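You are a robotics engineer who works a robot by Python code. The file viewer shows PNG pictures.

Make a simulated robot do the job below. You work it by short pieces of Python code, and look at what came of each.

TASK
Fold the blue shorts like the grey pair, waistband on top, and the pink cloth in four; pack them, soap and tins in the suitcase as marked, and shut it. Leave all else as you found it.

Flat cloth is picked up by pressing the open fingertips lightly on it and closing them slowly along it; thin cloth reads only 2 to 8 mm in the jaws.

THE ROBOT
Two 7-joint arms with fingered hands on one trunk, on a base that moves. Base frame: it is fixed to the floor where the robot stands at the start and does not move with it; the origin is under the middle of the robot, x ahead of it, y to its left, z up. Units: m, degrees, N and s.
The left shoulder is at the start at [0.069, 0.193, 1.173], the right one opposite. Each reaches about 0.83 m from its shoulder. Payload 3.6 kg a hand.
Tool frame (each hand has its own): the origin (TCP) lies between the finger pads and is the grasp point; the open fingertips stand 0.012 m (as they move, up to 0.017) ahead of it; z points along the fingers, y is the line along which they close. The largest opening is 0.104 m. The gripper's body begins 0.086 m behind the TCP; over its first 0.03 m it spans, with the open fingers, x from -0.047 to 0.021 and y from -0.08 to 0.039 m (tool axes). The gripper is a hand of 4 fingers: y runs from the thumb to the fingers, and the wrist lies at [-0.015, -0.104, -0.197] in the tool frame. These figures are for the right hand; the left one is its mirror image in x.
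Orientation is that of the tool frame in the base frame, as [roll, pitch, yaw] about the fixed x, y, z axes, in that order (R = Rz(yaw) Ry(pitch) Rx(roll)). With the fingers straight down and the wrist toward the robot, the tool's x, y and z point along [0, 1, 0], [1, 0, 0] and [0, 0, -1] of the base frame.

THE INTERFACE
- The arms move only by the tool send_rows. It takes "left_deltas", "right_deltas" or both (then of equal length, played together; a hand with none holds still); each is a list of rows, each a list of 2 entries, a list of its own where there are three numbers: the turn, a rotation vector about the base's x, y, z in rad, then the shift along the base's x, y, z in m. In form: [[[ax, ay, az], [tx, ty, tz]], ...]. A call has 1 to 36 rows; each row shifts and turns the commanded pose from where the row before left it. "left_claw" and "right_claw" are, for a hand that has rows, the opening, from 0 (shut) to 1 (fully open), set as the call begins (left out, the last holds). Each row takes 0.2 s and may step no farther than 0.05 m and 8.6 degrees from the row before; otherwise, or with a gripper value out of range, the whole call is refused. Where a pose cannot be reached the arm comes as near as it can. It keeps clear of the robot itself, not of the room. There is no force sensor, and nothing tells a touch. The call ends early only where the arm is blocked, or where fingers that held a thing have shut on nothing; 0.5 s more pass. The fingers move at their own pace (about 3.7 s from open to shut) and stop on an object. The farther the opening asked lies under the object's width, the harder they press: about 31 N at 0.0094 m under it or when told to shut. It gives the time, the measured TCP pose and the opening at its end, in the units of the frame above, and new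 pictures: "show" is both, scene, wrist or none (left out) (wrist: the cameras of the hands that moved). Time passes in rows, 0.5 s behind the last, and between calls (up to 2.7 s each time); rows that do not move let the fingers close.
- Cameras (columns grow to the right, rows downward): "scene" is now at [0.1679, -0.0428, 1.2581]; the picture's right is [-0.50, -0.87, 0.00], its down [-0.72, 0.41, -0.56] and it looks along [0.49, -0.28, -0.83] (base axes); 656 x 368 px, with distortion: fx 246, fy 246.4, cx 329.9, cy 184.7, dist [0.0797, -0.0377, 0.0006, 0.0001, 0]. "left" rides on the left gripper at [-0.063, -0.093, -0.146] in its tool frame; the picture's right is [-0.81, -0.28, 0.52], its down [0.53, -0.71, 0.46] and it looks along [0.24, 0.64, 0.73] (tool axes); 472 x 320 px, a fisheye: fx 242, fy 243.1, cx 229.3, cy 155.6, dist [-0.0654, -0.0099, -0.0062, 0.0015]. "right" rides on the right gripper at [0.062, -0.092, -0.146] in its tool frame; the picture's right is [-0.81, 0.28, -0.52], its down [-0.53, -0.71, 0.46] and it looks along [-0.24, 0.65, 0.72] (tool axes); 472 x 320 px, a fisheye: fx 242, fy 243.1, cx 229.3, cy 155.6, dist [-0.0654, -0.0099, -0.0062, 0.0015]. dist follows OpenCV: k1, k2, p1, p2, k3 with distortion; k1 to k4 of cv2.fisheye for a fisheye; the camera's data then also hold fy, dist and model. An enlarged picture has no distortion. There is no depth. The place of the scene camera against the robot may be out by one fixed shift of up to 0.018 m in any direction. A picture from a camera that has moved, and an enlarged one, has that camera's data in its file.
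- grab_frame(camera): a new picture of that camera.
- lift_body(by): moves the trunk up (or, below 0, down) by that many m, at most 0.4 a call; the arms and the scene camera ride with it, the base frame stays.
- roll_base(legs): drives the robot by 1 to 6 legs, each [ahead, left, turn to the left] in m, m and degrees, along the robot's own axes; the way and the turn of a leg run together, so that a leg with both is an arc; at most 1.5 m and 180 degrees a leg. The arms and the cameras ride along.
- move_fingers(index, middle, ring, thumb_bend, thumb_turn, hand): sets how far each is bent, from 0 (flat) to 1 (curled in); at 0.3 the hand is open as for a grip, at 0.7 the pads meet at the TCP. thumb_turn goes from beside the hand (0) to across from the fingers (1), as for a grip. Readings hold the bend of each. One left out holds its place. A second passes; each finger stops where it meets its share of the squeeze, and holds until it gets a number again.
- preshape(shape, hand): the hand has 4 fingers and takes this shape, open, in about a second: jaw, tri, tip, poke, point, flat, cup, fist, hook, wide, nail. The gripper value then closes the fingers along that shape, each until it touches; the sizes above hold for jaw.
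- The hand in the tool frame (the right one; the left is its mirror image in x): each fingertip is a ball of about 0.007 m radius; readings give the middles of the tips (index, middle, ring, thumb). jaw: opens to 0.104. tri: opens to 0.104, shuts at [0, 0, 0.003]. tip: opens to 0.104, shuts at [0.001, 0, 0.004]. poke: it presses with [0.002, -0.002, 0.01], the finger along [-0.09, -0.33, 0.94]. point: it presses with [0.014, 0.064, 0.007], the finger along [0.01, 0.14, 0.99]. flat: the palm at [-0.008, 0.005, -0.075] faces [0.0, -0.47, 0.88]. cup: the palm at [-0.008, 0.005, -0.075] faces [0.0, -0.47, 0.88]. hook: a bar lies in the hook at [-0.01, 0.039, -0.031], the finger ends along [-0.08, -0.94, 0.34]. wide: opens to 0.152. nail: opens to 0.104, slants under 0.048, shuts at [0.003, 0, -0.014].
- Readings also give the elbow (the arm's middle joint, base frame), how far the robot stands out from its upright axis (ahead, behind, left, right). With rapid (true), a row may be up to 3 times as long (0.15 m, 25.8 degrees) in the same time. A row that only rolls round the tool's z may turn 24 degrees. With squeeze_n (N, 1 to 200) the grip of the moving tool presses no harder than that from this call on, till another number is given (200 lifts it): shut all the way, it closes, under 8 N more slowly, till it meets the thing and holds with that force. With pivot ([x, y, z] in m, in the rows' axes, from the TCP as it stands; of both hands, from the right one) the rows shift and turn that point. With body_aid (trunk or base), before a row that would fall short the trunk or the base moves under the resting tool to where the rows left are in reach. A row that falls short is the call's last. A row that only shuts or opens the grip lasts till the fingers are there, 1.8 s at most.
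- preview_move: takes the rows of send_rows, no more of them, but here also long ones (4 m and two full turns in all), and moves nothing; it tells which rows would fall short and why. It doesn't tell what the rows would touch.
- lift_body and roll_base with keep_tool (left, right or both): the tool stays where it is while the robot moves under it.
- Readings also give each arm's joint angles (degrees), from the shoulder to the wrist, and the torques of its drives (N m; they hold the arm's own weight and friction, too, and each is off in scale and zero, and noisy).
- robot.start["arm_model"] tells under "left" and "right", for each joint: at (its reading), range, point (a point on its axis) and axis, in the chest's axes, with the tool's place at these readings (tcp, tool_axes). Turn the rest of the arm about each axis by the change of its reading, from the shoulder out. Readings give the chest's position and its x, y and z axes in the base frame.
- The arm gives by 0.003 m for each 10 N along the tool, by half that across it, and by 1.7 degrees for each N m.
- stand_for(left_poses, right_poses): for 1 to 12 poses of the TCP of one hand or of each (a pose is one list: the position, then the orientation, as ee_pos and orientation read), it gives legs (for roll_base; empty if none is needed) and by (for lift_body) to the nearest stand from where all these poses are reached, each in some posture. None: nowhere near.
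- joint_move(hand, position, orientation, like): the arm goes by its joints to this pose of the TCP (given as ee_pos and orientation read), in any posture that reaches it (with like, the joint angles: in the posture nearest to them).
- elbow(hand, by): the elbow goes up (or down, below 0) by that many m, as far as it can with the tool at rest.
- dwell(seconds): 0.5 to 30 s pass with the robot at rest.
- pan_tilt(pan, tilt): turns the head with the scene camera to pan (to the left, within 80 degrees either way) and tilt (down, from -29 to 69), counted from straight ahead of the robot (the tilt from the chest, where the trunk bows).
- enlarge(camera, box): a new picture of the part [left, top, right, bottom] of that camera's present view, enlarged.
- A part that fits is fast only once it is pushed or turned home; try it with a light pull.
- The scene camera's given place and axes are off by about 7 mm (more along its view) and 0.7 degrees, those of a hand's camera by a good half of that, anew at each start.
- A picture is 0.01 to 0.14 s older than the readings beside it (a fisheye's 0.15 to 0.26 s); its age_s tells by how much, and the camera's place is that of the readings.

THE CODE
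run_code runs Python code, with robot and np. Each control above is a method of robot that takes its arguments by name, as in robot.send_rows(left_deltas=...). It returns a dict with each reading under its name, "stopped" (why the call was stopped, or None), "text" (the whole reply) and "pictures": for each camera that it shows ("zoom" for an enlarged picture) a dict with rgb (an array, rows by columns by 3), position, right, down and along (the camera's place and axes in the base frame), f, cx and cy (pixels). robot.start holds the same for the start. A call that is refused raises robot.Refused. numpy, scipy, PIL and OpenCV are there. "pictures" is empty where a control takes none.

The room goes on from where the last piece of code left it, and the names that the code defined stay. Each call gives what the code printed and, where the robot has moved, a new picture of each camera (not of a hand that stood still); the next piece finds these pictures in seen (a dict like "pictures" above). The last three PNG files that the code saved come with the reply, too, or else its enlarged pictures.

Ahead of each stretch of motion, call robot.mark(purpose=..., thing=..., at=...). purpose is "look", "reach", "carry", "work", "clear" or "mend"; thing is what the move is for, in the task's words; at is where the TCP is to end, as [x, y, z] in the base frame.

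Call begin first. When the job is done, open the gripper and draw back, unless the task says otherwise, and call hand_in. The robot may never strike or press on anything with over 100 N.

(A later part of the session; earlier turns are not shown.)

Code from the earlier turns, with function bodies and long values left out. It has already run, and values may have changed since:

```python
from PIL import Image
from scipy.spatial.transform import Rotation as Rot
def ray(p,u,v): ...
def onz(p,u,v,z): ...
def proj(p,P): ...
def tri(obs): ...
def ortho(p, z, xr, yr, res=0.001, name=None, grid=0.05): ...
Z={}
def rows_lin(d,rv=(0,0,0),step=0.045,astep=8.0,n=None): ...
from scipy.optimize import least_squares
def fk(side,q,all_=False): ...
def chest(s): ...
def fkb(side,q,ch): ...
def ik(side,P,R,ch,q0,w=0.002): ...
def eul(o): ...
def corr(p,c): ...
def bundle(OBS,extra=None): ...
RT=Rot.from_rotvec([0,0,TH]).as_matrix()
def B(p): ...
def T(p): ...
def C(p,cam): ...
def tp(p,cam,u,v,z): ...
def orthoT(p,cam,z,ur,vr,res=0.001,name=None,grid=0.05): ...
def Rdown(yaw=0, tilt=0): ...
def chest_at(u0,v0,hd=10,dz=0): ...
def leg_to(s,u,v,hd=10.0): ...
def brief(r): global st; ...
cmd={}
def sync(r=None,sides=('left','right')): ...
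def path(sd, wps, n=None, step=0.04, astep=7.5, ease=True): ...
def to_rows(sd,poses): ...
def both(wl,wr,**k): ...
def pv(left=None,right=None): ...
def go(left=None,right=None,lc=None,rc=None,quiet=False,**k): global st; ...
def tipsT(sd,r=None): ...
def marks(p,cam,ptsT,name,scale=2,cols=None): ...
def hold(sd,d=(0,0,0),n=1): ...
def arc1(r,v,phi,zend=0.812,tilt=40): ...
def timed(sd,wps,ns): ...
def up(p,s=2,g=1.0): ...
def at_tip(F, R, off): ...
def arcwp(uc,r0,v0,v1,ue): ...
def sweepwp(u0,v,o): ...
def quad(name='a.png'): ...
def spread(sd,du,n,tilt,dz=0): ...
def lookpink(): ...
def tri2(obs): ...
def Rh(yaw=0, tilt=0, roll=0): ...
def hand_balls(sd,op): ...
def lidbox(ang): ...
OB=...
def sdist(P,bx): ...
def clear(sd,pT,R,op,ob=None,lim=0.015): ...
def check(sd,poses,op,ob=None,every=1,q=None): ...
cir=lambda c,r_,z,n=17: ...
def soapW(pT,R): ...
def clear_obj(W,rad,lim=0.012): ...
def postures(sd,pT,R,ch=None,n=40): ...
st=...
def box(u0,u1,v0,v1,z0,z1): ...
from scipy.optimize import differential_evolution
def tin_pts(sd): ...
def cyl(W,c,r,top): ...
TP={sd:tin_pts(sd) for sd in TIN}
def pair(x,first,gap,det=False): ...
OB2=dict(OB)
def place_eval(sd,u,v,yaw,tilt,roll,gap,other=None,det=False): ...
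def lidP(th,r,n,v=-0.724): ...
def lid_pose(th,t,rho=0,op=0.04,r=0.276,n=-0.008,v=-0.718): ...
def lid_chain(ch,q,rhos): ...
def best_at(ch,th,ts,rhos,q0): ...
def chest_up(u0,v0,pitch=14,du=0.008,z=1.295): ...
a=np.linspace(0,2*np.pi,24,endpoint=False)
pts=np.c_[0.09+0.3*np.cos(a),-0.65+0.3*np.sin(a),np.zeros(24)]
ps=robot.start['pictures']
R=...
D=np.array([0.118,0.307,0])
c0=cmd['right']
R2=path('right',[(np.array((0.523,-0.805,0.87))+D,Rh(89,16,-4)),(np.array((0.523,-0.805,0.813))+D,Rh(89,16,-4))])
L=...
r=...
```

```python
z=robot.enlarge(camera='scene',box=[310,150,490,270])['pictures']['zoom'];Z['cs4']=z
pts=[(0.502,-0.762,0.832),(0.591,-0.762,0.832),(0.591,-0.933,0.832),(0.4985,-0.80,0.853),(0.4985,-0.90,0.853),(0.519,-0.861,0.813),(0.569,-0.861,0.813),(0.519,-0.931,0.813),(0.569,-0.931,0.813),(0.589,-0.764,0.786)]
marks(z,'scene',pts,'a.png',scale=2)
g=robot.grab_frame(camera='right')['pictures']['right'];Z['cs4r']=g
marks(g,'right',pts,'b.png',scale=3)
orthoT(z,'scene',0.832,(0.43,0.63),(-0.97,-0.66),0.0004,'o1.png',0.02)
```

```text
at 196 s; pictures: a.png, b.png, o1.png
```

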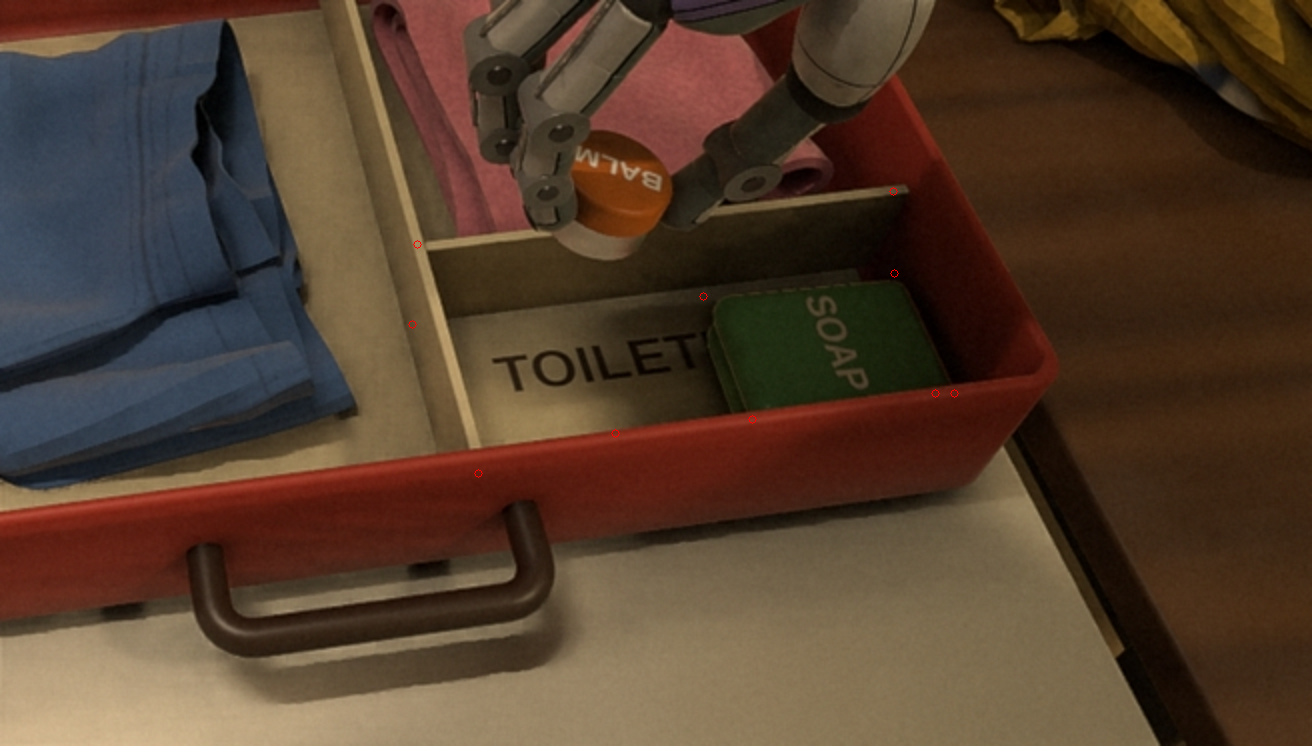

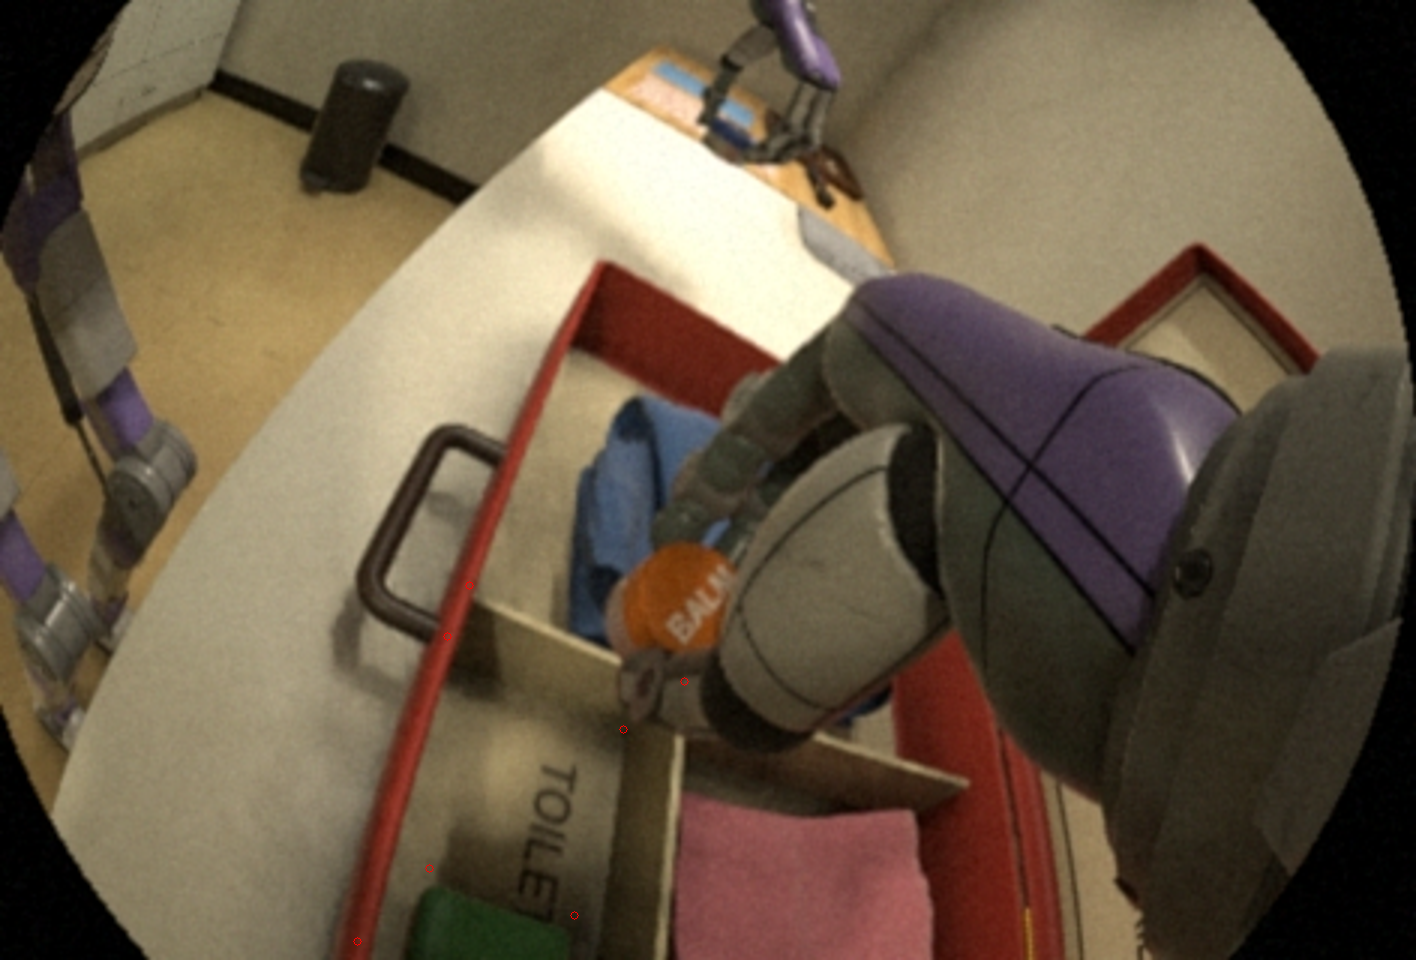

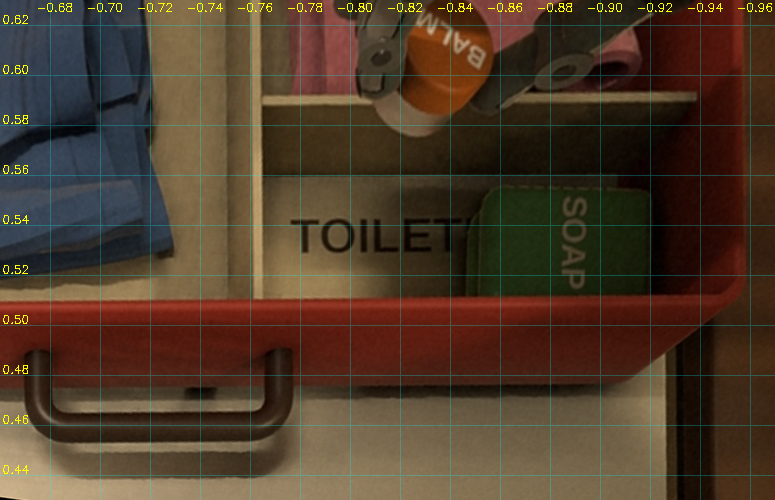

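```python
Rm=RT.T@eul(st['right_orientation']);P=T(st['right_ee_pos'])
W=P+TP['right']@Rm.T
im1=marks(z,'scene',np.vstack([W,tipsT('right')]),None,scale=2)[0:330,420:860];im2=marks(g,'right',np.vstack([W,tipsT('right')]),None,scale=3)[450:780,500:940]
Image.fromarray(np.hstack([im1,im2])).resize((1320,495)).save('a.png')
for o in (OB,OB2): o['soap']=box(0.518,0.568,-0.934,-0.864,0.786,0.813)
OB2['front']=box(0.44,0.501,-0.94,-0.50,0.70,0.853)
OB['handle']=box(0.457,0.495,-0.781,-0.671,0.814,0.828)
print(place_eval('right',0.5225,-0.805,89,16,-4,0.002,det=True))
print(place_eval('right',0.5225,-0.807,89,12,-3,0.002,det=True))
print(place_eval('right',0.522,-0.803,89,20,-4,0.002,det=True))
```

```text
(array([ 0.5206, -0.805 ,  0.8106]), {'front': 0.0037, 't_front': 0.0039, 'div': 0.0035, 'soap': 0.0066, 'floor': 0.0093})
(array([ 0.5205, -0.8065,  0.8095]), {'front': 0.0037, 't_front': 0.004, 'div': 0.002, 'soap': 0.0073, 'floor': 0.01})
(array([ 0.5201, -0.8035,  0.8114]), {'front': 0.0023, 't_front': 0.0034, 'div': 0.0039, 'soap': 0.0061, 'floor': 0.0085})
at 196 s; pictures: a.png
```

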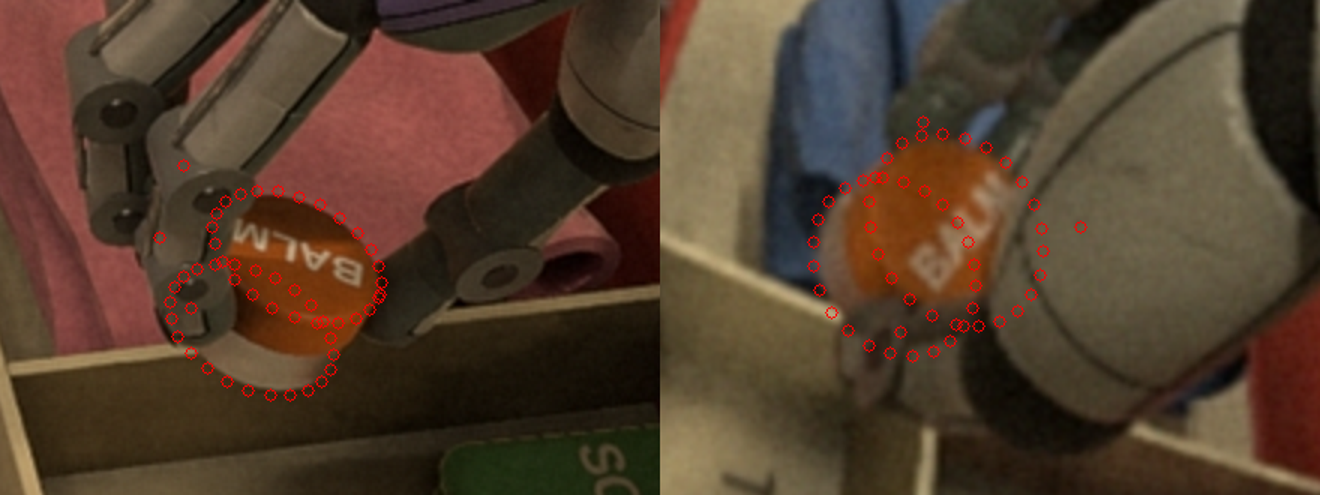

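```python
Rb=Rh(89,16,-4)
R=timed('right',[((0.526,-0.8065,0.868),Rb),((0.5212,-0.8065,0.829),Rb),((0.5208,-0.8062,0.8122),Rb)],[3,2,2])
pv(right=R)
for p,r_ in R: print(np.round(T(p),3),clear('right',T(p)-[0,0,0.0017],r_,0.029,lim=0.009),np.round(min(sdist(T(p)+TP['right']@(RT.T@r_).T,OB2[k]).min() for k in ('front','div','cross','soap')),4))
r=go(right=R)
z=robot.enlarge(camera='scene',box=[340,160,460,250])['pictures']['zoom'];up(z,2,0.7).save('z.png')
```

```text
every row is in reach
right fingertips at the last pose, as now bent (base frame): [[0.643, -0.686, 0.814], [0.661, -0.681, 0.813], [0.678, -0.685, 0.813], [0.656, -0.724, 0.804]]
[ 0.537 -0.803  0.9  ] {} 0.0357
[ 0.531 -0.806  0.885] {} 0.0198
[ 0.526 -0.806  0.868] {} 0.0093
[ 0.523 -0.807  0.847] {'front': (0.0079, 0)} 0.0061
[ 0.521 -0.806  0.829] {'front': (0.0061, 2)} 0.0045
[ 0.521 -0.806  0.818] {'front': (0.0052, 27)} 0.0042
[ 0.521 -0.806  0.812] {'front': (0.0029, 27), 'div': (0.0078, 9), 'floor': (0.0077, 21), 'soap': (0.0079, 24)} 0.0041
right T [ 0.5208 -0.8073  0.8119] err mm [ 0.  -1.1 -0.3] deg [-0.3  0.   0.1] open 0.0274 bend [0.61, 0.6, 0.64, 0.59, 1.0]
   q [80.7, 61.6, -75.6, 97.0, 125.7, -53.1, -78.0] tau [12.01, 4.13, 6.37, 3.14, 0.86, 0.26, 0.26] elbow [ 0.3084 -1.1013  1.064 ] tips [[0.0074, 0.0185, 0.004], [-0.0109, 0.0211, 0.0046], [-0.0278, 0.0144, 0.0008], [-0.0007, -0.0215, 0.002]]
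t 198.1
at 198 s; pictures: scene, right, z.png
```

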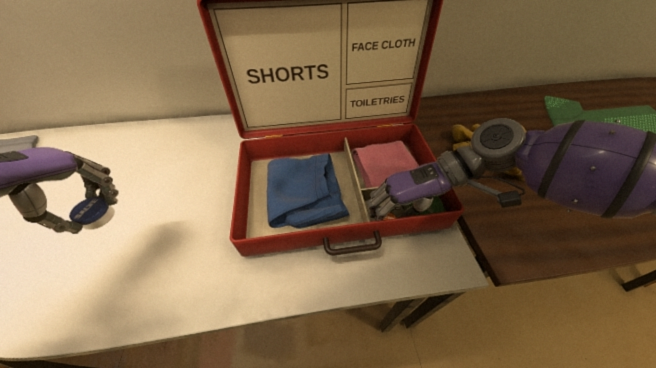

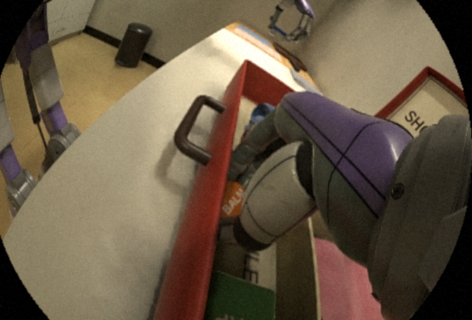

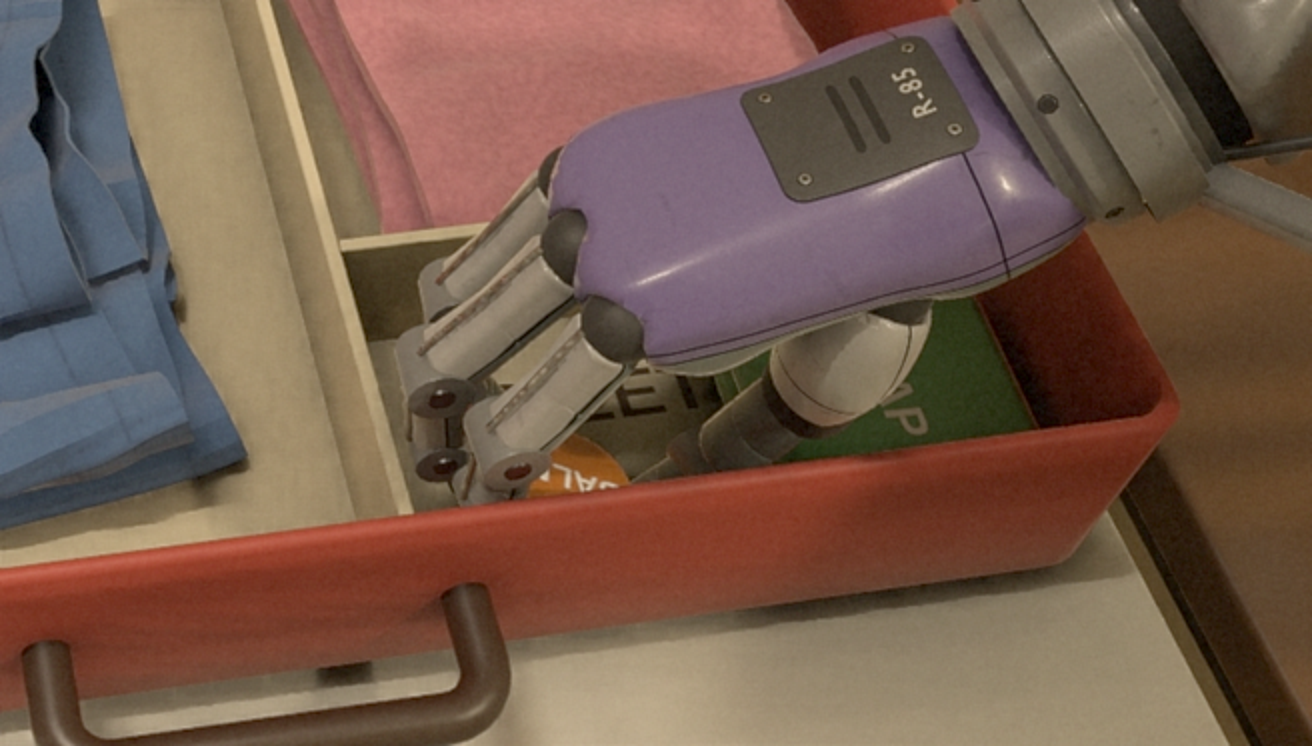

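```python
robot.mark(purpose='clear',thing='balm tin',at=[float(x) for x in B([0.55,-0.93,1.0])])
r=robot.move_fingers(index=0.545,middle=0.545,ring=0.56,thumb_bend=0.545,hand='right');st=r
print(r['right_opening'],r['right_bend'],T(r['right_ee_pos']),r.get('stopped'));print(tipsT('right'))
z=robot.enlarge(camera='scene',box=[340,160,460,250])['pictures']['zoom'];up(z,2,0.7).save('z.png')
```

```text
0.0418 [0.54, 0.55, 0.56, 0.53, 1.0] [ 0.5209 -0.809   0.8113] None
[[ 0.5163 -0.7802  0.8155]
 [ 0.5323 -0.7823  0.8142]
 [ 0.5481 -0.7844  0.8155]
 [ 0.5218 -0.836   0.8007]]
at 199 s; pictures: scene, right, z.png
```

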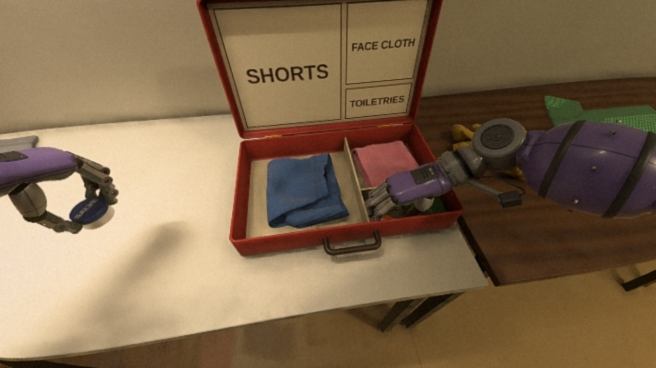

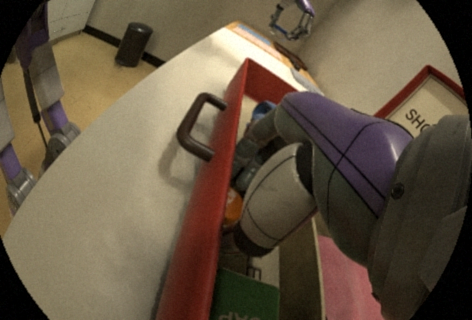

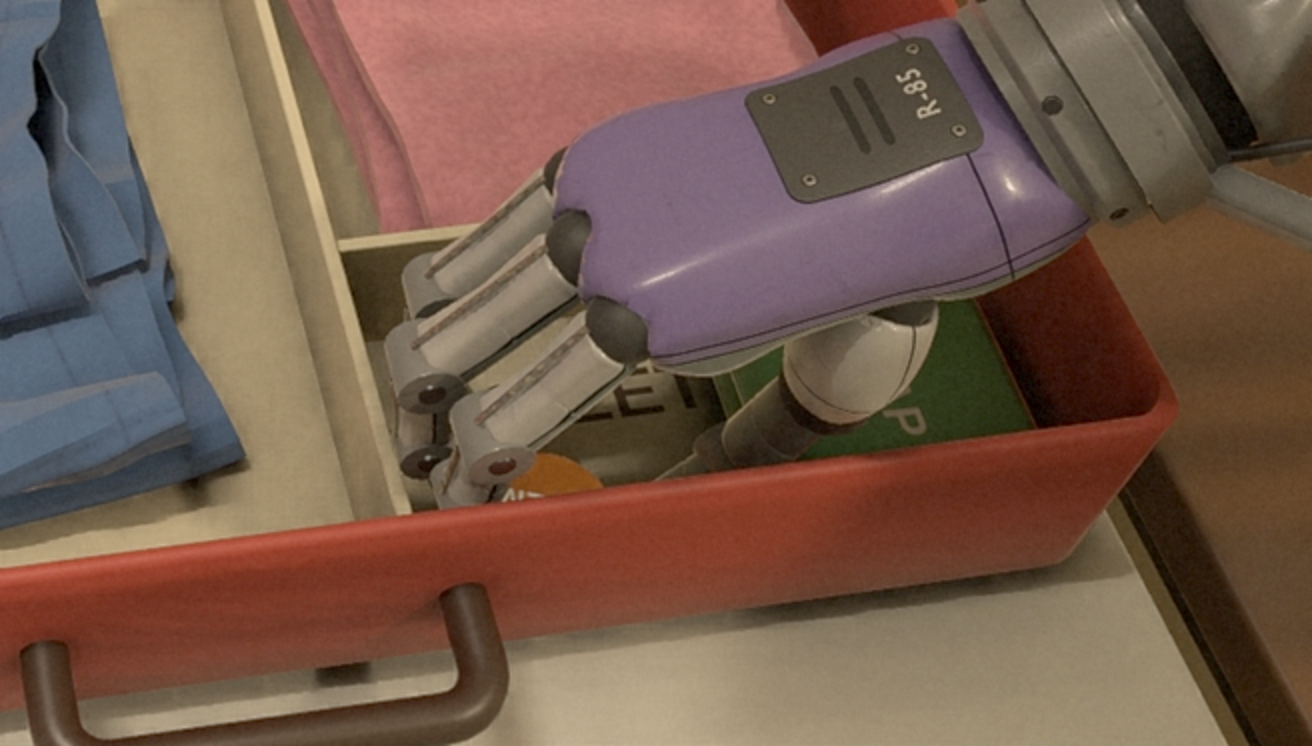

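```python
bal=(np.array([0.522,-0.803]),0.017,0.8075)
def f(x,gap): return -min(place_eval('left',*x,gap,other=bal),np.hypot(x[0]-0.522,x[1]+0.803)-0.04)+0.00006*(abs(x[3])+abs(x[4]))
for gap in (0.002,0.006):
  for seed in (1,2):
    s=differential_evolution(f,[(0.53,0.566),(-0.84,-0.79),(-112,-70),(-20,20),(-15,15)],args=(gap,),maxiter=80,popsize=12,seed=seed,polish=False)
    print(gap,np.round(s.x,3).tolist(),place_eval('left',*s.x,gap,other=bal,det=True))
Rs_=Rh(-106,15,-5)
R=timed('right',[((0.5215,-0.8095,0.835),Rb),((0.527,-0.815,0.885),Rb),((0.555,-0.90,0.97),Rh(66,16,-2)),((0.60,-0.97,1.03),Rh(35,16,0)),((0.605,-0.975,1.035),Rh(31,16,0))],[2,2,5,6,2])
L=timed('left',[((0.545,-0.37,0.925),Rh(-35,1,0)),((0.55,-0.56,0.925),Rh(-66,7,-1)),((0.554,-0.76,0.915),Rh(-98,13,-4)),((0.555,-0.826,0.885),Rs_)],[3,5,5,4])
print(len(L),len(R));pv(left=L,right=R);check('left',L,0.037);check('right',R,0.042)
```

```text
0.002 [0.558, -0.831, -111.953, 19.99, -9.188] (array([ 0.554 , -0.8305,  0.816 ]), {'div': 0.0042, 'cross': 0.0059, 't_cross': 0.0076, 'soap': 0.0042, 't_soap': 0.0072, 'floor': 0.0116, 't_other': 0.0071})
0.002 [0.557, -0.831, -111.992, 19.979, -9.282] (array([ 0.5522, -0.8305,  0.816 ]), {'div': 0.0042, 'cross': 0.0077, 't_cross': 0.0093, 'soap': 0.0042, 't_soap': 0.0071, 'floor': 0.0116, 't_other': 0.0063})
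0.006 [0.559, -0.832, -104.576, 19.974, -0.469] (array([ 0.5554, -0.832 ,  0.82  ]), {'div': 0.0067, 'cross': 0.0065, 't_cross': 0.0065, 'soap': 0.0065, 't_soap': 0.0065, 't_other': 0.0088})
0.006 [0.559, -0.832, -105.328, 19.998, -0.03] (array([ 0.5554, -0.832 ,  0.82  ]), {'div': 0.0069, 'cross': 0.0069, 't_cross': 0.0065, 'soap': 0.0065, 't_soap': 0.0065, 't_other': 0.0086})
17 17
left hand would fall short: row 12, 13, 14, 15, 16, 17 (row 12: joint 1, 2 at its end (1 is at the shoulder); short by 0.021 m and 4.0 degrees; another posture of the arm reaches the last pose; with body_aid the robot looks for a place from which the rows are in reach)
left fingertips at the last pose, as now bent (base frame): [[0.681, -0.74, 0.887], [0.698, -0.743, 0.889], [0.715, -0.737, 0.892], [0.694, -0.689, 0.874]]
right fingertips at the last pose, as now bent (base frame): [[0.782, -0.833, 1.039], [0.793, -0.846, 1.038], [0.802, -0.86, 1.042], [0.746, -0.875, 1.024]]
0 [-29.  92.  48. 119.  87. -44.  -1.] 0.0 {} arm {}
4 [-34. 105.  49. 123.  90. -34.  -3.] 0.0 {} arm {}
8 [-46. 132.  59. 117. 100. -23. -13.] 0.0 {} arm {}
11 [-65. 146.  81. 106. 105. -31. -33.] 0.0136 {} arm {}
12 [-65. 146.  79. 106. 112. -27. -45.] 0.0348 {} arm {}
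13 [-65. 146.  78. 107. 114. -24. -47.] 0.0514 {} arm {}
14 [-65. 146.  76. 108. 116. -21. -51.] 0.0677 {} arm {}
15 [-65. 146.  75. 108. 119. -18. -56.] 0.082 {} arm {}
16 [-65. 146.  74. 109. 123. -17. -61.] 0.0927 {} arm {}
0 [ 81.  62. -75.  98. 126. -53. -77.] 0.0 {'front': (0.0061, 2), 'div': (0.0066, 8), 'soap': (0.0087, 23), 'handle': (0.0133, 0)} arm {}
1 [ 83.  63. -75.  99. 126. -54. -76.] 0.0 {'front': (0.0067, 1), 'div': (0.0112, 7)} arm {}
2 [ 85.  65. -74. 101. 126. -56. -73.] 0.0 {'front': (0.0113, 22)} arm {}
4 [ 89.  69. -72. 105. 127. -56. -66.] 0.0 {} arm {}
8 [ 93.  81. -68. 107. 128. -52. -56.] 0.0 {} arm {}
12 [ 98.  87. -66. 108. 117. -47. -34.] 0.0 {} arm {}
16 [100.  88. -65. 111. 101. -44. -12.] 0.0 {} arm {}
at 199 s; pictures: scene
```

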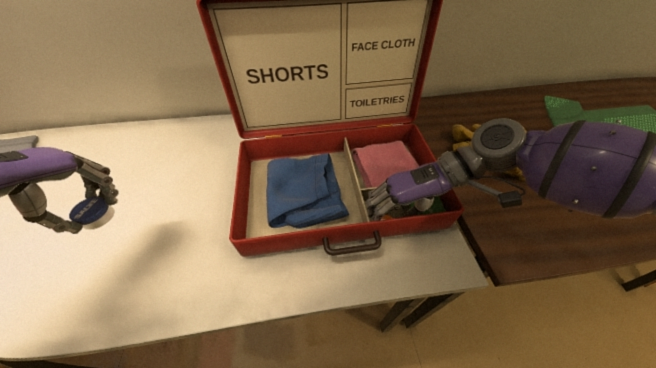

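```python
Rs_=Rh(-105,18,-3);q0=np.array(st['left_joint angles'])
def jsim(q1):
    for s in np.linspace(0,1,11):
        q=q0+(np.array(q1)-q0)*s;p,r_,pts=fkb('left',q,chest(st))
        Rm=RT.T@r_
        print(np.round(T(p),3),'down',round(float(np.degrees(np.arccos(-Rm[2,2])))),'el',np.round(T(pts[3]),2),clear('left',T(p),r_,0.04,lim=0.05))
for tgt in ((0.556,-0.82,0.92),):
    for like in ([70,10,-50,80,100,-60,-60],[90,10,-85,80,125,-45,-70],[50,5,-30,80,80,-70,-55]):
        q1,e,a,pts=ik('left',B(tgt),Rs_,chest(st),like);print('==',np.round(q1),e);jsim(q1)
```

```text
== [ 85.   7. -57.  81.  90. -68. -51.] 3.8531989058820877e-08
code122:6: RuntimeWarning: invalid value encountered in arccos
  print(np.round(T(p),3),'down',round(float(np.degrees(np.arccos(-Rm[2,2])))),'el',np.round(T(pts[3]),2),clear('left',T(p),r_,0.04,lim=0.05))
Traceback (most recent call last):
  File "code122", line 9, in <module>
    q1,e,a,pts=ik('left',B(tgt),Rs_,chest(st),like);print('==',np.round(q1),e);jsim(q1)
                                                                               ~~~~^^^^
  File "code122", line 6, in jsim
    print(np.round(T(p),3),'down',round(float(np.degrees(np.arccos(-Rm[2,2])))),'el',np.round(T(pts[3]),2),clear('left',T(p),r_,0.04,lim=0.05))
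                                  ~~~~~^^^^^^^^^^^^^^^^^^^^^^^^^^^^^^^^^^^^^^^^
ValueError: cannot convert float NaN to integer
at 199 s; pictures: none, as the robot has not moved
```

```python
def jsim(q1):
    for s in np.linspace(0,1,11):
        q=q0+(np.array(q1)-q0)*s;p,r_,pts=fkb('left',q,chest(st))
        Rm=RT.T@r_
        print(np.round(T(p),3),'down',round(float(np.degrees(np.arccos(np.clip(-Rm[2,2],-1,1))))),'el',np.round(T(pts[3]),2),clear('left',T(p),r_,0.04,lim=0.05))
for tgt in ((0.556,-0.82,0.92),):
    for like in ([90,10,-85,80,125,-45,-70],[50,5,-30,80,80,-70,-55]):
        q1,e,a,pts=ik('left',B(tgt),Rs_,chest(st),like);print('==',np.round(q1),e);jsim(q1)
# rows only: can a dip of the hand on the way bring joint 2 under 90?
for via in ((0.56,-0.36,0.90),(0.62,-0.36,0.92),(0.66,-0.42,0.92)):
    L=timed('left',[(via,Rh(-30,3,0)),((0.62,-0.60,0.92),Rh(-55,8,-1)),((0.565,-0.77,0.915),Rh(-92,14,-3)),((0.555,-0.826,0.885),Rs_)],[4,6,6,4])
    print(via);pv(left=L,right=R+[R[-1]]*3)
```

```text
== [106.  13. -88.  81. 119. -46. -57.] 6.082217805091578e-08
[ 0.543 -0.325  0.923] down 0 el [ 0.2  -0.14  1.16] {}
[ 0.534 -0.292  0.906] down 5 el [ 0.17 -0.14  1.13] {}
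[ 0.53  -0.291  0.88 ] down 12 el [ 0.15 -0.15  1.09] {}
[ 0.538 -0.322  0.853] down 20 el [ 0.16 -0.17  1.05] {}
[ 0.556 -0.383  0.837] down 28 el [ 0.18 -0.19  1.  ] {'table': (0.0389, 21)}
[ 0.578 -0.464  0.836] down 35 el [ 0.23 -0.22  0.97] {'left': (0.011, 0), 'table': (0.0361, 21)}
[ 0.594 -0.556  0.853] down 39 el [ 0.28 -0.25  0.96] {'left': (-0.0034, 25), 'floor': (0.0444, 21), 'table': (0.0499, 21)}
[ 0.596 -0.648  0.879] down 40 el [ 0.34 -0.29  0.97] {}
[ 0.584 -0.727  0.903] down 36 el [ 0.39 -0.33  0.99] {}
[ 0.566 -0.787  0.918] down 29 el [ 0.44 -0.37  1.04] {}
[ 0.556 -0.82   0.92 ] down 18 el [ 0.47 -0.41  1.1 ] {}
== [ 75.  -3. -39.  81.  73. -83. -53.] 5.182349676970143e-08
[ 0.543 -0.325  0.923] down 0 el [ 0.2  -0.14  1.16] {}
[ 0.529 -0.268  0.906] down 0 el [ 0.16 -0.14  1.13] {}
[ 0.513 -0.241  0.874] down 3 el [ 0.14 -0.15  1.09] {}
[ 0.506 -0.249  0.835] down 8 el [ 0.13 -0.17  1.03] {'table': (0.0416, 7)}
[ 0.512 -0.29   0.797] down 14 el [ 0.14 -0.2   0.98] {'table': (0.0035, 14)}
[ 0.53  -0.359  0.772] down 20 el [ 0.17 -0.24  0.94] {'table': (-0.0225, 14)}
[ 0.555 -0.447  0.768] down 24 el [ 0.21 -0.28  0.91] {'left': (0.0256, 1), 'floor': (0.028, 0), 'table': (-0.0284, 21)}
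[ 0.576 -0.547  0.786] down 27 el [ 0.27 -0.33  0.9 ] {'left': (-0.0126, 25), 'front': (0.0407, 27), 'floor': (-0.0182, 21), 'table': (-0.0127, 21)}
[ 0.586 -0.647  0.823] down 27 el [ 0.32 -0.38  0.9 ] {'left': (0.0383, 39), 'floor': (0.017, 21), 'table': (0.0225, 21)}
[ 0.579 -0.74   0.871] down 23 el [ 0.37 -0.43  0.93] {'div': (0.0369, 7), 'cross': (0.0368, 7)}
[ 0.556 -0.82   0.92 ] down 18 el [ 0.4  -0.49  0.97] {}
(0.56, -0.36, 0.9)
left hand would fall short: row 14, 15, 16, 17, 18, 19, 20 (row 14: joint 1, 2 at its end (1 is at the shoulder); short by 0.022 m and 4.0 degrees; another posture of the arm reaches the last pose; with body_aid the robot looks for a place from which the rows are in reach)
left fingertips at the last pose, as now bent (base frame): [[0.682, -0.74, 0.888], [0.698, -0.743, 0.889], [0.715, -0.736, 0.892], [0.693, -0.689, 0.873]]
right fingertips at the last pose, as now bent (base frame): [[0.782, -0.833, 1.039], [0.793, -0.846, 1.038], [0.802, -0.86, 1.042], [0.746, -0.875, 1.024]]
(0.62, -0.36, 0.92)
left hand would fall short: row 14, 15, 16, 17, 18, 19, 20 (row 14: joint 1, 2 at its end (1 is at the shoulder); short by 0.022 m and 4.0 degrees; another posture of the arm reaches the last pose; with body_aid the robot looks for a place from which the rows are in reach)
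left fingertips at the last pose, as now bent (base frame): [[0.682, -0.74, 0.888], [0.699, -0.743, 0.89], [0.715, -0.736, 0.892], [0.693, -0.689, 0.873]]
right fingertips at the last pose, as now bent (base frame): [[0.782, -0.833, 1.039], [0.793, -0.846, 1.038], [0.802, -0.86, 1.042], [0.746, -0.875, 1.024]]
(0.66, -0.42, 0.92)
left hand would fall short: row 14, 15, 16, 17, 18, 19, 20 (row 14: joint 1, 2 at its end (1 is at the shoulder); short by 0.017 m and 3.0 degrees; another posture of the arm reaches the last pose; with body_aid the robot looks for a place from which the rows are in reach)
left fingertips at the last pose, as now bent (base frame): [[0.682, -0.74, 0.888], [0.699, -0.743, 0.89], [0.715, -0.736, 0.892], [0.693, -0.689, 0.873]]
right fingertips at the last pose, as now bent (base frame): [[0.782, -0.833, 1.039], [0.793, -0.846, 1.038], [0.802, -0.86, 1.042], [0.746, -0.875, 1.024]]
at 199 s; pictures: scene
```

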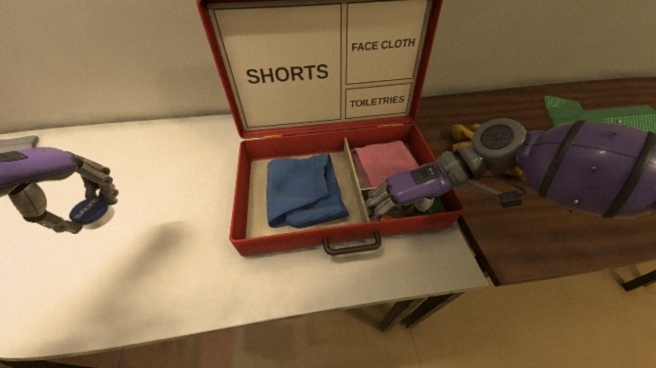

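```python
def elbow_sim(sd,by):
    q=np.array(st[sd+'_joint angles'],float);P_,R__=cmd[sd];ch=chest(st);z0=fkb(sd,q,ch)[2][3][2]
    for s in np.linspace(0,1,9)[1:]:
        qq=q.copy()
        def f(x):
            p,r_,pts=fkb(sd,x,ch);return np.r_[(p-P_)*10,Rot.from_matrix(r_@R__.T).as_rotvec()*2,(pts[3][2]-z0-by*s)*10,0.001*np.radians(x-qq)]
        q=least_squares(f,q).x
    return q,T(fkb(sd,q,ch)[2][3])
L=timed('left',[((0.548,-0.37,0.925),Rh(-35,1,0)),((0.56,-0.56,0.925),Rh(-64,7,-1)),((0.556,-0.76,0.915),Rh(-96,15,-3)),((0.555,-0.826,0.885),Rs_)],[3,5,5,4])
for by in (-0.05,-0.08,-0.12):
    q,el=elbow_sim('left',by);print(by,np.round(q),np.round(el,2));check('left',L,0.037,q=list(q))
```

```text
-0.05 [-153.   99.  179.  119.   82.  -55.   -2.] [ 0.19 -0.15  1.11]
0 [-65.  92.  86. 119.  86. -45.  -1.] 0.0 {} arm {}
4 [-65. 103.  85. 122.  86. -42.  -3.] 0.0 {} arm {}
8 [-65. 128.  83. 116.  89. -37.  -9.] 0.0 {} arm {}
11 [-65. 146.  80. 105. 106. -29. -33.] 0.0117 {} arm {}
12 [-65. 146.  78. 105. 115. -25. -45.] 0.0328 {} arm {}
13 [-65. 146.  77. 107. 117. -22. -49.] 0.0497 {} arm {}
14 [-65. 146.  76. 107. 121. -19. -54.] 0.0662 {} arm {}
15 [-65. 146.  74. 108. 125. -17. -60.] 0.0808 {} arm {}
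16 [-65. 146.  73. 108. 131. -16. -67.] 0.0919 {} arm {}
-0.08 [ 28.  75.   3. 119.  79. -62.  -3.] [ 0.19 -0.15  1.08]
0 [ 31.  74.  -1. 119.  79. -63.  -4.] 0.0 {} arm {}
4 [ 51.  59. -17. 122.  75. -71.  -8.] 0.0 {} arm {}
8 [ 67.  36. -35. 116.  71. -76. -17.] 0.0 {} arm {}
12 [ 75.  13. -46.  95.  77. -75. -40.] 0.0 {} arm {}
16 [ 77.   2. -49.  78.  80. -73. -55.] 0.0 {} arm {}
-0.12 [ 30.  66.   6. 119.  75. -71.  -5.] [ 0.2  -0.17  1.04]
0 [ 32.  66.   4. 119.  76. -71.  -6.] 0.0 {} arm {}
4 [ 49.  55. -13. 122.  73. -75. -10.] 0.0 {} arm {}
8 [ 65.  33. -32. 116.  69. -79. -18.] 0.0 {} arm {}
12 [ 74.  11. -44.  95.  75. -77. -41.] 0.0 {} arm {}
16 [ 75.   0. -47.  78.  78. -75. -56.] 0.0 {} arm {}
at 199 s; pictures: none, as the robot has not moved
```

```python
robot.mark(purpose='carry',thing='salve tin',at=[float(x) for x in B([0.555,-0.831,0.818])])
r=robot.elbow(hand='left',by=-0.08);brief(r);print(r['text'][:300])
pv(left=L,right=R);check('left',L,0.037)
```

```text
t 200.0 stopped None
left T [ 0.5425 -0.3244  0.9239] ori [-180.0, 0.0, 70.4] open 0.0366 q [-28.9, 91.1, 48.5, 118.7, 86.3, -45.0, -0.1] elbowT [ 0.1969 -0.1444  1.163 ]
right T [ 0.5205 -0.8089  0.8116] ori [164.3, -4.0, -171.1] open 0.0418 q [80.6, 61.7, -75.5, 96.9, 125.7, -53.1, -78.1] elbowT [ 0.3073 -1.1021  1.064 ]
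base [ 0.0956 -0.6498] 10.2 out [0.51, 0.26, 0.57, 0.52]
clock: 200.0
left_ee_pos: [0.5906, -0.2253, 0.9239]
left_orientation: [-180.0, 0.0, 70.4]
left_opening: 0.0366
left_shape: jaw
left_bend: [0.58, 0.57, 0.63, 0.55, 1.0]
left_fingertips: [[-0.0058, 0.0234, 0.0044], [0.0113, 0.0239, 0.0038], [0.0268, 0.0164, 0.0007], [-0.0006, -0.0309, 0.0027]]
left_jo
left hand would fall short: row 12, 13, 14, 15, 16, 17 (row 12: joint 1, 2 at its end (1 is at the shoulder); short by 0.018 m and 3.0 degrees; another posture of the arm reaches the last pose; with body_aid the robot looks for a place from which the rows are in reach)
left fingertips at the last pose, as now bent (base frame): [[0.682, -0.74, 0.888], [0.699, -0.742, 0.889], [0.715, -0.736, 0.892], [0.693, -0.689, 0.873]]
right fingertips at the last pose, as now bent (base frame): [[0.782, -0.833, 1.039], [0.793, -0.846, 1.038], [0.802, -0.86, 1.042], [0.747, -0.874, 1.024]]
0 [-29.  92.  48. 119.  87. -44.  -1.] 0.0 {} arm {}
4 [-34. 107.  49. 122.  90. -33.  -2.] 0.0 {} arm {}
8 [-46. 132.  59. 116.  98. -23. -11.] 0.0 {} arm {}
11 [-65. 146.  80. 105. 106. -29. -33.] 0.0119 {} arm {}
12 [-65. 146.  78. 105. 115. -25. -45.] 0.033 {} arm {}
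13 [-65. 146.  77. 107. 117. -22. -49.] 0.0499 {} arm {}
14 [-65. 146.  76. 107. 121. -19. -54.] 0.0664 {} arm {}
15 [-65. 146.  74. 108. 125. -17. -60.] 0.081 {} arm {}
16 [-65. 146.  73. 108. 131. -16. -67.] 0.0921 {} arm {}
at 200 s; pictures: scene
```

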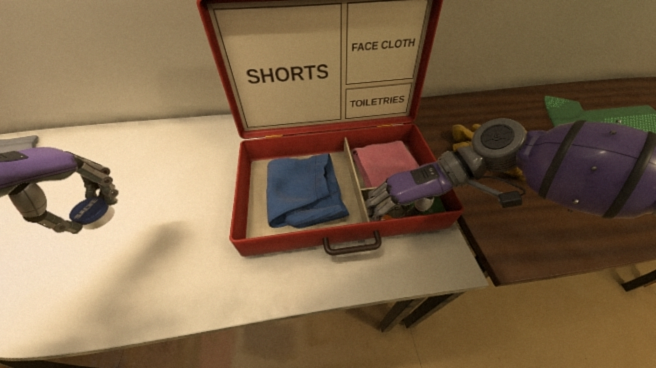

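```python
print([l for l in r['text'].split('\n') if not l.startswith(('left_','right_'))])
q0=np.array(st['left_joint angles'])
for tgt,R_,like in (((0.556,-0.81,0.95),Rs_,[125,10,-125,85,160,-25,-75]),((0.556,-0.81,0.95),Rs_,[115,15,-105,85,140,-35,-65]),((0.555,-0.62,0.95),Rh(-72,9,-1),[115,40,-100,115,100,-35,-20]),((0.555,-0.50,0.94),Rh(-55,5,0),[110,60,-90,120,92,-35,-10])):
    q1,e,a,pts=ik('left',B(tgt),R_,chest(st),like);print('==',tgt,np.round(q1),round(e,4));jsim(q1)
```

```text
['clock: 200.0', 'left hand out of reach, approached as far as the arm can: row 1', 'trunk travel left (down, up): [-0.397, 0.139]', 'robot x, y, heading: [0.207, -0.6233, 10.2]', 'stands out: [0.51, 0.26, 0.57, 0.52]', 'chest position: [0.258, -0.6132, 1.1738]', 'chest axes: [[0.8654, 0.1559, -0.4763], [-0.1771, 0.9842, 0.0004], [0.4688, 0.084, 0.8793]]', 'head pan, tilt: [-8.1, 52.0]']
== (0.556, -0.81, 0.95) [ 128.   11. -115.   84.  162.  -34.  -80.] 0.0
[ 0.542 -0.325  0.924] down 0 el [ 0.2  -0.14  1.16] {}
[ 0.531 -0.308  0.907] down 8 el [ 0.17 -0.14  1.13] {}
[ 0.531 -0.327  0.888] down 19 el [ 0.16 -0.15  1.09] {}
[ 0.544 -0.379  0.876] down 31 el [ 0.17 -0.17  1.04] {}
[ 0.564 -0.457  0.881] down 41 el [ 0.21 -0.19  1.  ] {'left': (0.0399, 0)}
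[ 0.58  -0.548  0.903] down 49 el [ 0.26 -0.22  0.98] {'left': (0.03, 23)}
[ 0.58  -0.642  0.934] down 53 el [ 0.32 -0.26  0.98] {}
[ 0.564 -0.724  0.961] down 52 el [ 0.39 -0.3   1.01] {}
[ 0.542 -0.785  0.971] down 45 el [ 0.44 -0.34  1.06] {}
[ 0.533 -0.814  0.962] down 33 el [ 0.47 -0.38  1.13] {}
[ 0.556 -0.81   0.95 ] down 18 el [ 0.47 -0.42  1.21] {}
== (0.556, -0.81, 0.95) [ 120.   14. -102.   84.  140.  -39.  -66.] 0.0
[ 0.542 -0.325  0.924] down 0 el [ 0.2  -0.14  1.16] {}
[ 0.533 -0.301  0.908] down 6 el [ 0.17 -0.14  1.13] {}
[ 0.533 -0.311  0.888] down 15 el [ 0.16 -0.15  1.09] {}
[ 0.545 -0.353  0.871] down 25 el [ 0.17 -0.17  1.05] {}
[ 0.566 -0.422  0.867] down 35 el [ 0.2  -0.19  1.01] {}
[ 0.585 -0.508  0.88 ] down 42 el [ 0.25 -0.22  0.98] {'left': (0.0059, 21)}
[ 0.593 -0.6    0.906] down 46 el [ 0.31 -0.25  0.98] {}
[ 0.586 -0.685  0.935] down 46 el [ 0.37 -0.29  1.  ] {}
[ 0.568 -0.754  0.954] down 41 el [ 0.42 -0.32  1.04] {}
[ 0.552 -0.797  0.957] down 31 el [ 0.46 -0.36  1.09] {}
[ 0.556 -0.81   0.95 ] down 18 el [ 0.47 -0.41  1.16] {}
== (0.555, -0.62, 0.95) [ 121.   49. -100.  117.   92.  -36.   -7.] 0.0
[ 0.542 -0.325  0.924] down 0 el [ 0.2  -0.14  1.16] {}
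[ 0.538 -0.318  0.919] down 3 el [ 0.18 -0.14  1.15] {}
[ 0.539 -0.329  0.913] down 8 el [ 0.17 -0.15  1.13] {}
[ 0.544 -0.357  0.908] down 13 el [ 0.18 -0.15  1.1 ] {}
[ 0.554 -0.398  0.908] down 18 el [ 0.2  -0.16  1.08] {}
[ 0.563 -0.449  0.914] down 22 el [ 0.22 -0.17  1.06] {}
[ 0.568 -0.503  0.925] down 25 el [ 0.26 -0.18  1.06] {}
[ 0.567 -0.553  0.937] down 24 el [ 0.3  -0.19  1.06] {}
[ 0.561 -0.594  0.947] down 22 el [ 0.34 -0.21  1.09] {}
[ 0.555 -0.617  0.95 ] down 16 el [ 0.37 -0.22  1.12] {}
[ 0.555 -0.62   0.95 ] down 9 el [ 0.39 -0.24  1.17] {}
== (0.555, -0.5, 0.94) [113.  68. -91. 122.  86. -44.  -1.] 0.0
[ 0.542 -0.325  0.924] down 0 el [ 0.2  -0.14  1.16] {}
[ 0.539 -0.322  0.922] down 1 el [ 0.19 -0.14  1.16] {}
[ 0.537 -0.328  0.919] down 4 el [ 0.18 -0.14  1.14] {}
[ 0.538 -0.342  0.916] down 6 el [ 0.18 -0.15  1.13] {}
[ 0.541 -0.364  0.915] down 9 el [ 0.19 -0.15  1.12] {}
[ 0.546 -0.391  0.915] down 11 el [ 0.21 -0.15  1.11] {}
[ 0.55  -0.421  0.919] down 12 el [ 0.22 -0.15  1.1 ] {}
[ 0.553 -0.45   0.924] down 12 el [ 0.25 -0.16  1.1 ] {}
[ 0.554 -0.475  0.929] down 11 el [ 0.27 -0.17  1.11] {}
[ 0.555 -0.493  0.935] down 8 el [ 0.29 -0.17  1.13] {}
[ 0.555 -0.5    0.94 ] down 5 el [ 0.31 -0.18  1.15] {}
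at 200 s; pictures: none, as the robot has not moved
```

```python
tgt=(0.555,-0.57,0.945);R_=Rh(-65,7,-1)
q1,e,a,pts=ik('left',B(tgt),R_,chest(st),[105,55,-82,119,88,-42,-5]);print(np.round(q1));jsim(q1)
r=robot.joint_move(hand='left',position=[float(x) for x in B(tgt)],orientation=[float(x) for x in Rot.from_matrix(R_).as_euler('xyz',degrees=True)],like=[float(x) for x in q1])
brief(r);cmd['left']=(B(tgt),R_);print(r['left_bend'])
R=timed('right',[((0.5215,-0.8095,0.835),Rb),((0.527,-0.815,0.885),Rb),((0.555,-0.90,0.97),Rh(66,16,-2)),((0.60,-0.97,1.03),Rh(35,16,0)),((0.605,-0.975,1.035),Rh(31,16,0))],[2,2,4,5,2])
L=timed('left',[((0.555,-0.61,0.943),Rh(-70,9,-1)),((0.555,-0.76,0.92),Rh(-95,15,-3)),((0.555,-0.828,0.875),Rs_)],[4,6,5])
print(len(L),len(R));pv(left=L,right=R);check('left',L,0.037)
```

```text
[107.  58. -83. 120.  85. -47.  -4.]
[ 0.542 -0.325  0.924] down 0 el [ 0.2  -0.14  1.16] {}
[ 0.538 -0.318  0.921] down 2 el [ 0.18 -0.14  1.15] {}
[ 0.536 -0.324  0.916] down 5 el [ 0.18 -0.14  1.13] {}
[ 0.538 -0.342  0.911] down 8 el [ 0.18 -0.15  1.11] {}
[ 0.543 -0.37   0.908] down 11 el [ 0.19 -0.15  1.09] {}
[ 0.55  -0.407  0.91 ] down 14 el [ 0.21 -0.16  1.08] {}
[ 0.556 -0.448  0.915] down 16 el [ 0.23 -0.17  1.07] {}
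[ 0.559 -0.49   0.924] down 16 el [ 0.26 -0.17  1.07] {}
[ 0.559 -0.526  0.933] down 15 el [ 0.3  -0.19  1.08] {}
[ 0.557 -0.555  0.94 ] down 11 el [ 0.33 -0.2   1.1 ] {}
[ 0.555 -0.57   0.945] down 7 el [ 0.35 -0.21  1.13] {}
t 204.7 stopped None
left T [ 0.5552 -0.5706  0.9449] ori [173.1, -0.9, 35.1] open 0.0355 q [105.9, 57.3, -81.6, 120.5, 84.5, -47.6, -3.5] elbowT [ 0.3532 -0.2085  1.124 ]
right T [ 0.5198 -0.8086  0.8117] ori [164.0, -4.0, -170.9] open 0.0418 q [80.6, 62.0, -75.2, 97.3, 125.9, -53.1, -78.2] elbowT [ 0.3073 -1.1021  1.063 ]
base [ 0.0956 -0.6498] 10.2 out [0.52, 0.26, 0.5, 0.52]
[0.58, 0.57, 0.63, 0.55, 1.0]
15 15
every row is in reach
left fingertips at the last pose, as now bent (base frame): [[0.682, -0.742, 0.878], [0.699, -0.744, 0.879], [0.716, -0.738, 0.882], [0.693, -0.691, 0.862]]
right fingertips at the last pose, as now bent (base frame): [[0.782, -0.833, 1.039], [0.795, -0.847, 1.038], [0.802, -0.86, 1.042], [0.747, -0.874, 1.024]]
0 [106.  57. -81. 120.  85. -47.  -5.] 0.0 {} arm {}
4 [105.  48. -82. 116.  88. -45. -11.] 0.0 {} arm {}
8 [101.  29. -81. 101.  96. -46. -30.] 0.0 {} arm {}
12 [ 97.  15. -79.  85. 103. -49. -48.] 0.0 {} arm {}
at 205 s; pictures: scene, left
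```

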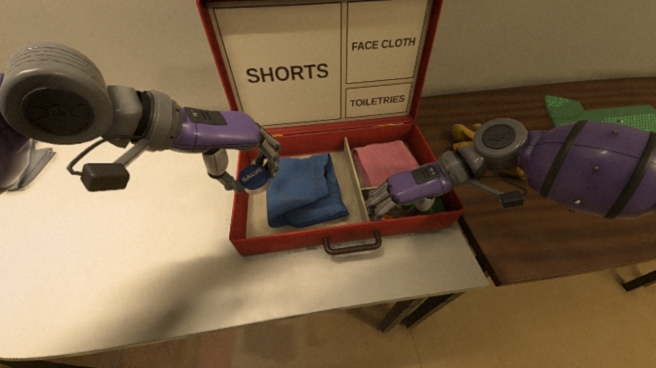

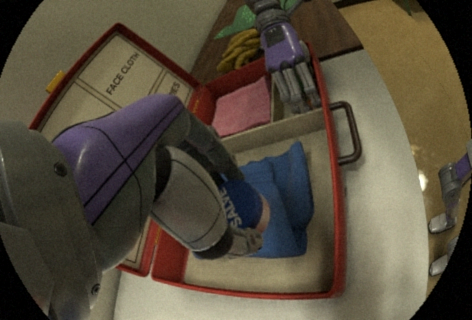

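```python
Z['lid_l']=seen['left']
r=go(left=L,right=R)
z=robot.enlarge(camera='scene',box=[340,150,470,250])['pictures']['zoom'];Z['sv']=z
g=robot.grab_frame(camera='left')['pictures']['left'];g2=robot.grab_frame(camera='right')['pictures']['right']
Rm=RT.T@eul(st['left_orientation']);P=T(st['left_ee_pos']);W=P+TP['left']@Rm.T
a=np.linspace(0,2*np.pi,16,endpoint=False);bp=np.c_[0.522+0.017*np.cos(a),-0.803+0.017*np.sin(a),np.full(16,0.8075)]
marks(z,'scene',np.vstack([W,bp,pts_case:=np.array([(0.591,-0.762,0.832),(0.591,-0.933,0.832),(0.4985,-0.80,0.853),(0.4985,-0.90,0.853),(0.518,-0.864,0.813),(0.568,-0.864,0.813)])]),'a.png',scale=2)
marks(g,'left',np.vstack([W,bp,pts_case]),'b.png',scale=3);marks(g2,'right',np.vstack([bp,pts_case]),'c.png',scale=3)
```

```text
left T [ 0.555  -0.8283  0.8751] err mm [ 0.  -0.3  0.1] deg [-0.1 -0.2 -0.1] open 0.0355 bend [0.58, 0.57, 0.63, 0.55, 1.0]
   q [93.5, 9.9, -77.7, 76.5, 106.0, -51.6, -58.1] tau [19.47, -1.74, 5.55, 3.87, 0.59, 0.48, 0.12] elbow [ 0.4504 -0.4287  1.037 ] tips [[-0.0058, 0.0234, 0.0044], [0.0113, 0.0239, 0.0038], [0.0268, 0.0164, 0.0007], [-0.0006, -0.0309, 0.0027]]
right T [ 0.6048 -0.9754  1.0352] err mm [-0.2 -0.4  0.2] deg [0.2 0.1 0.3] open 0.0418 bend [0.54, 0.5, 0.56, 0.53, 1.0]
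   q [97.5, 88.2, -62.6, 110.6, 101.9, -44.0, -12.5] tau [8.75, 3.99, 7.27, 0.61, 0.37, 0.98, 0.16] elbow [ 0.2051 -1.1521  1.164 ] tips [[0.0055, 0.0287, 0.0041], [-0.0133, 0.0321, 0.0062], [-0.0263, 0.0259, 0.001], [-0.0016, -0.0271, 0.0027]]
t 208.1
at 208 s; pictures: scene, right, left, a.png, b.png, c.png
```

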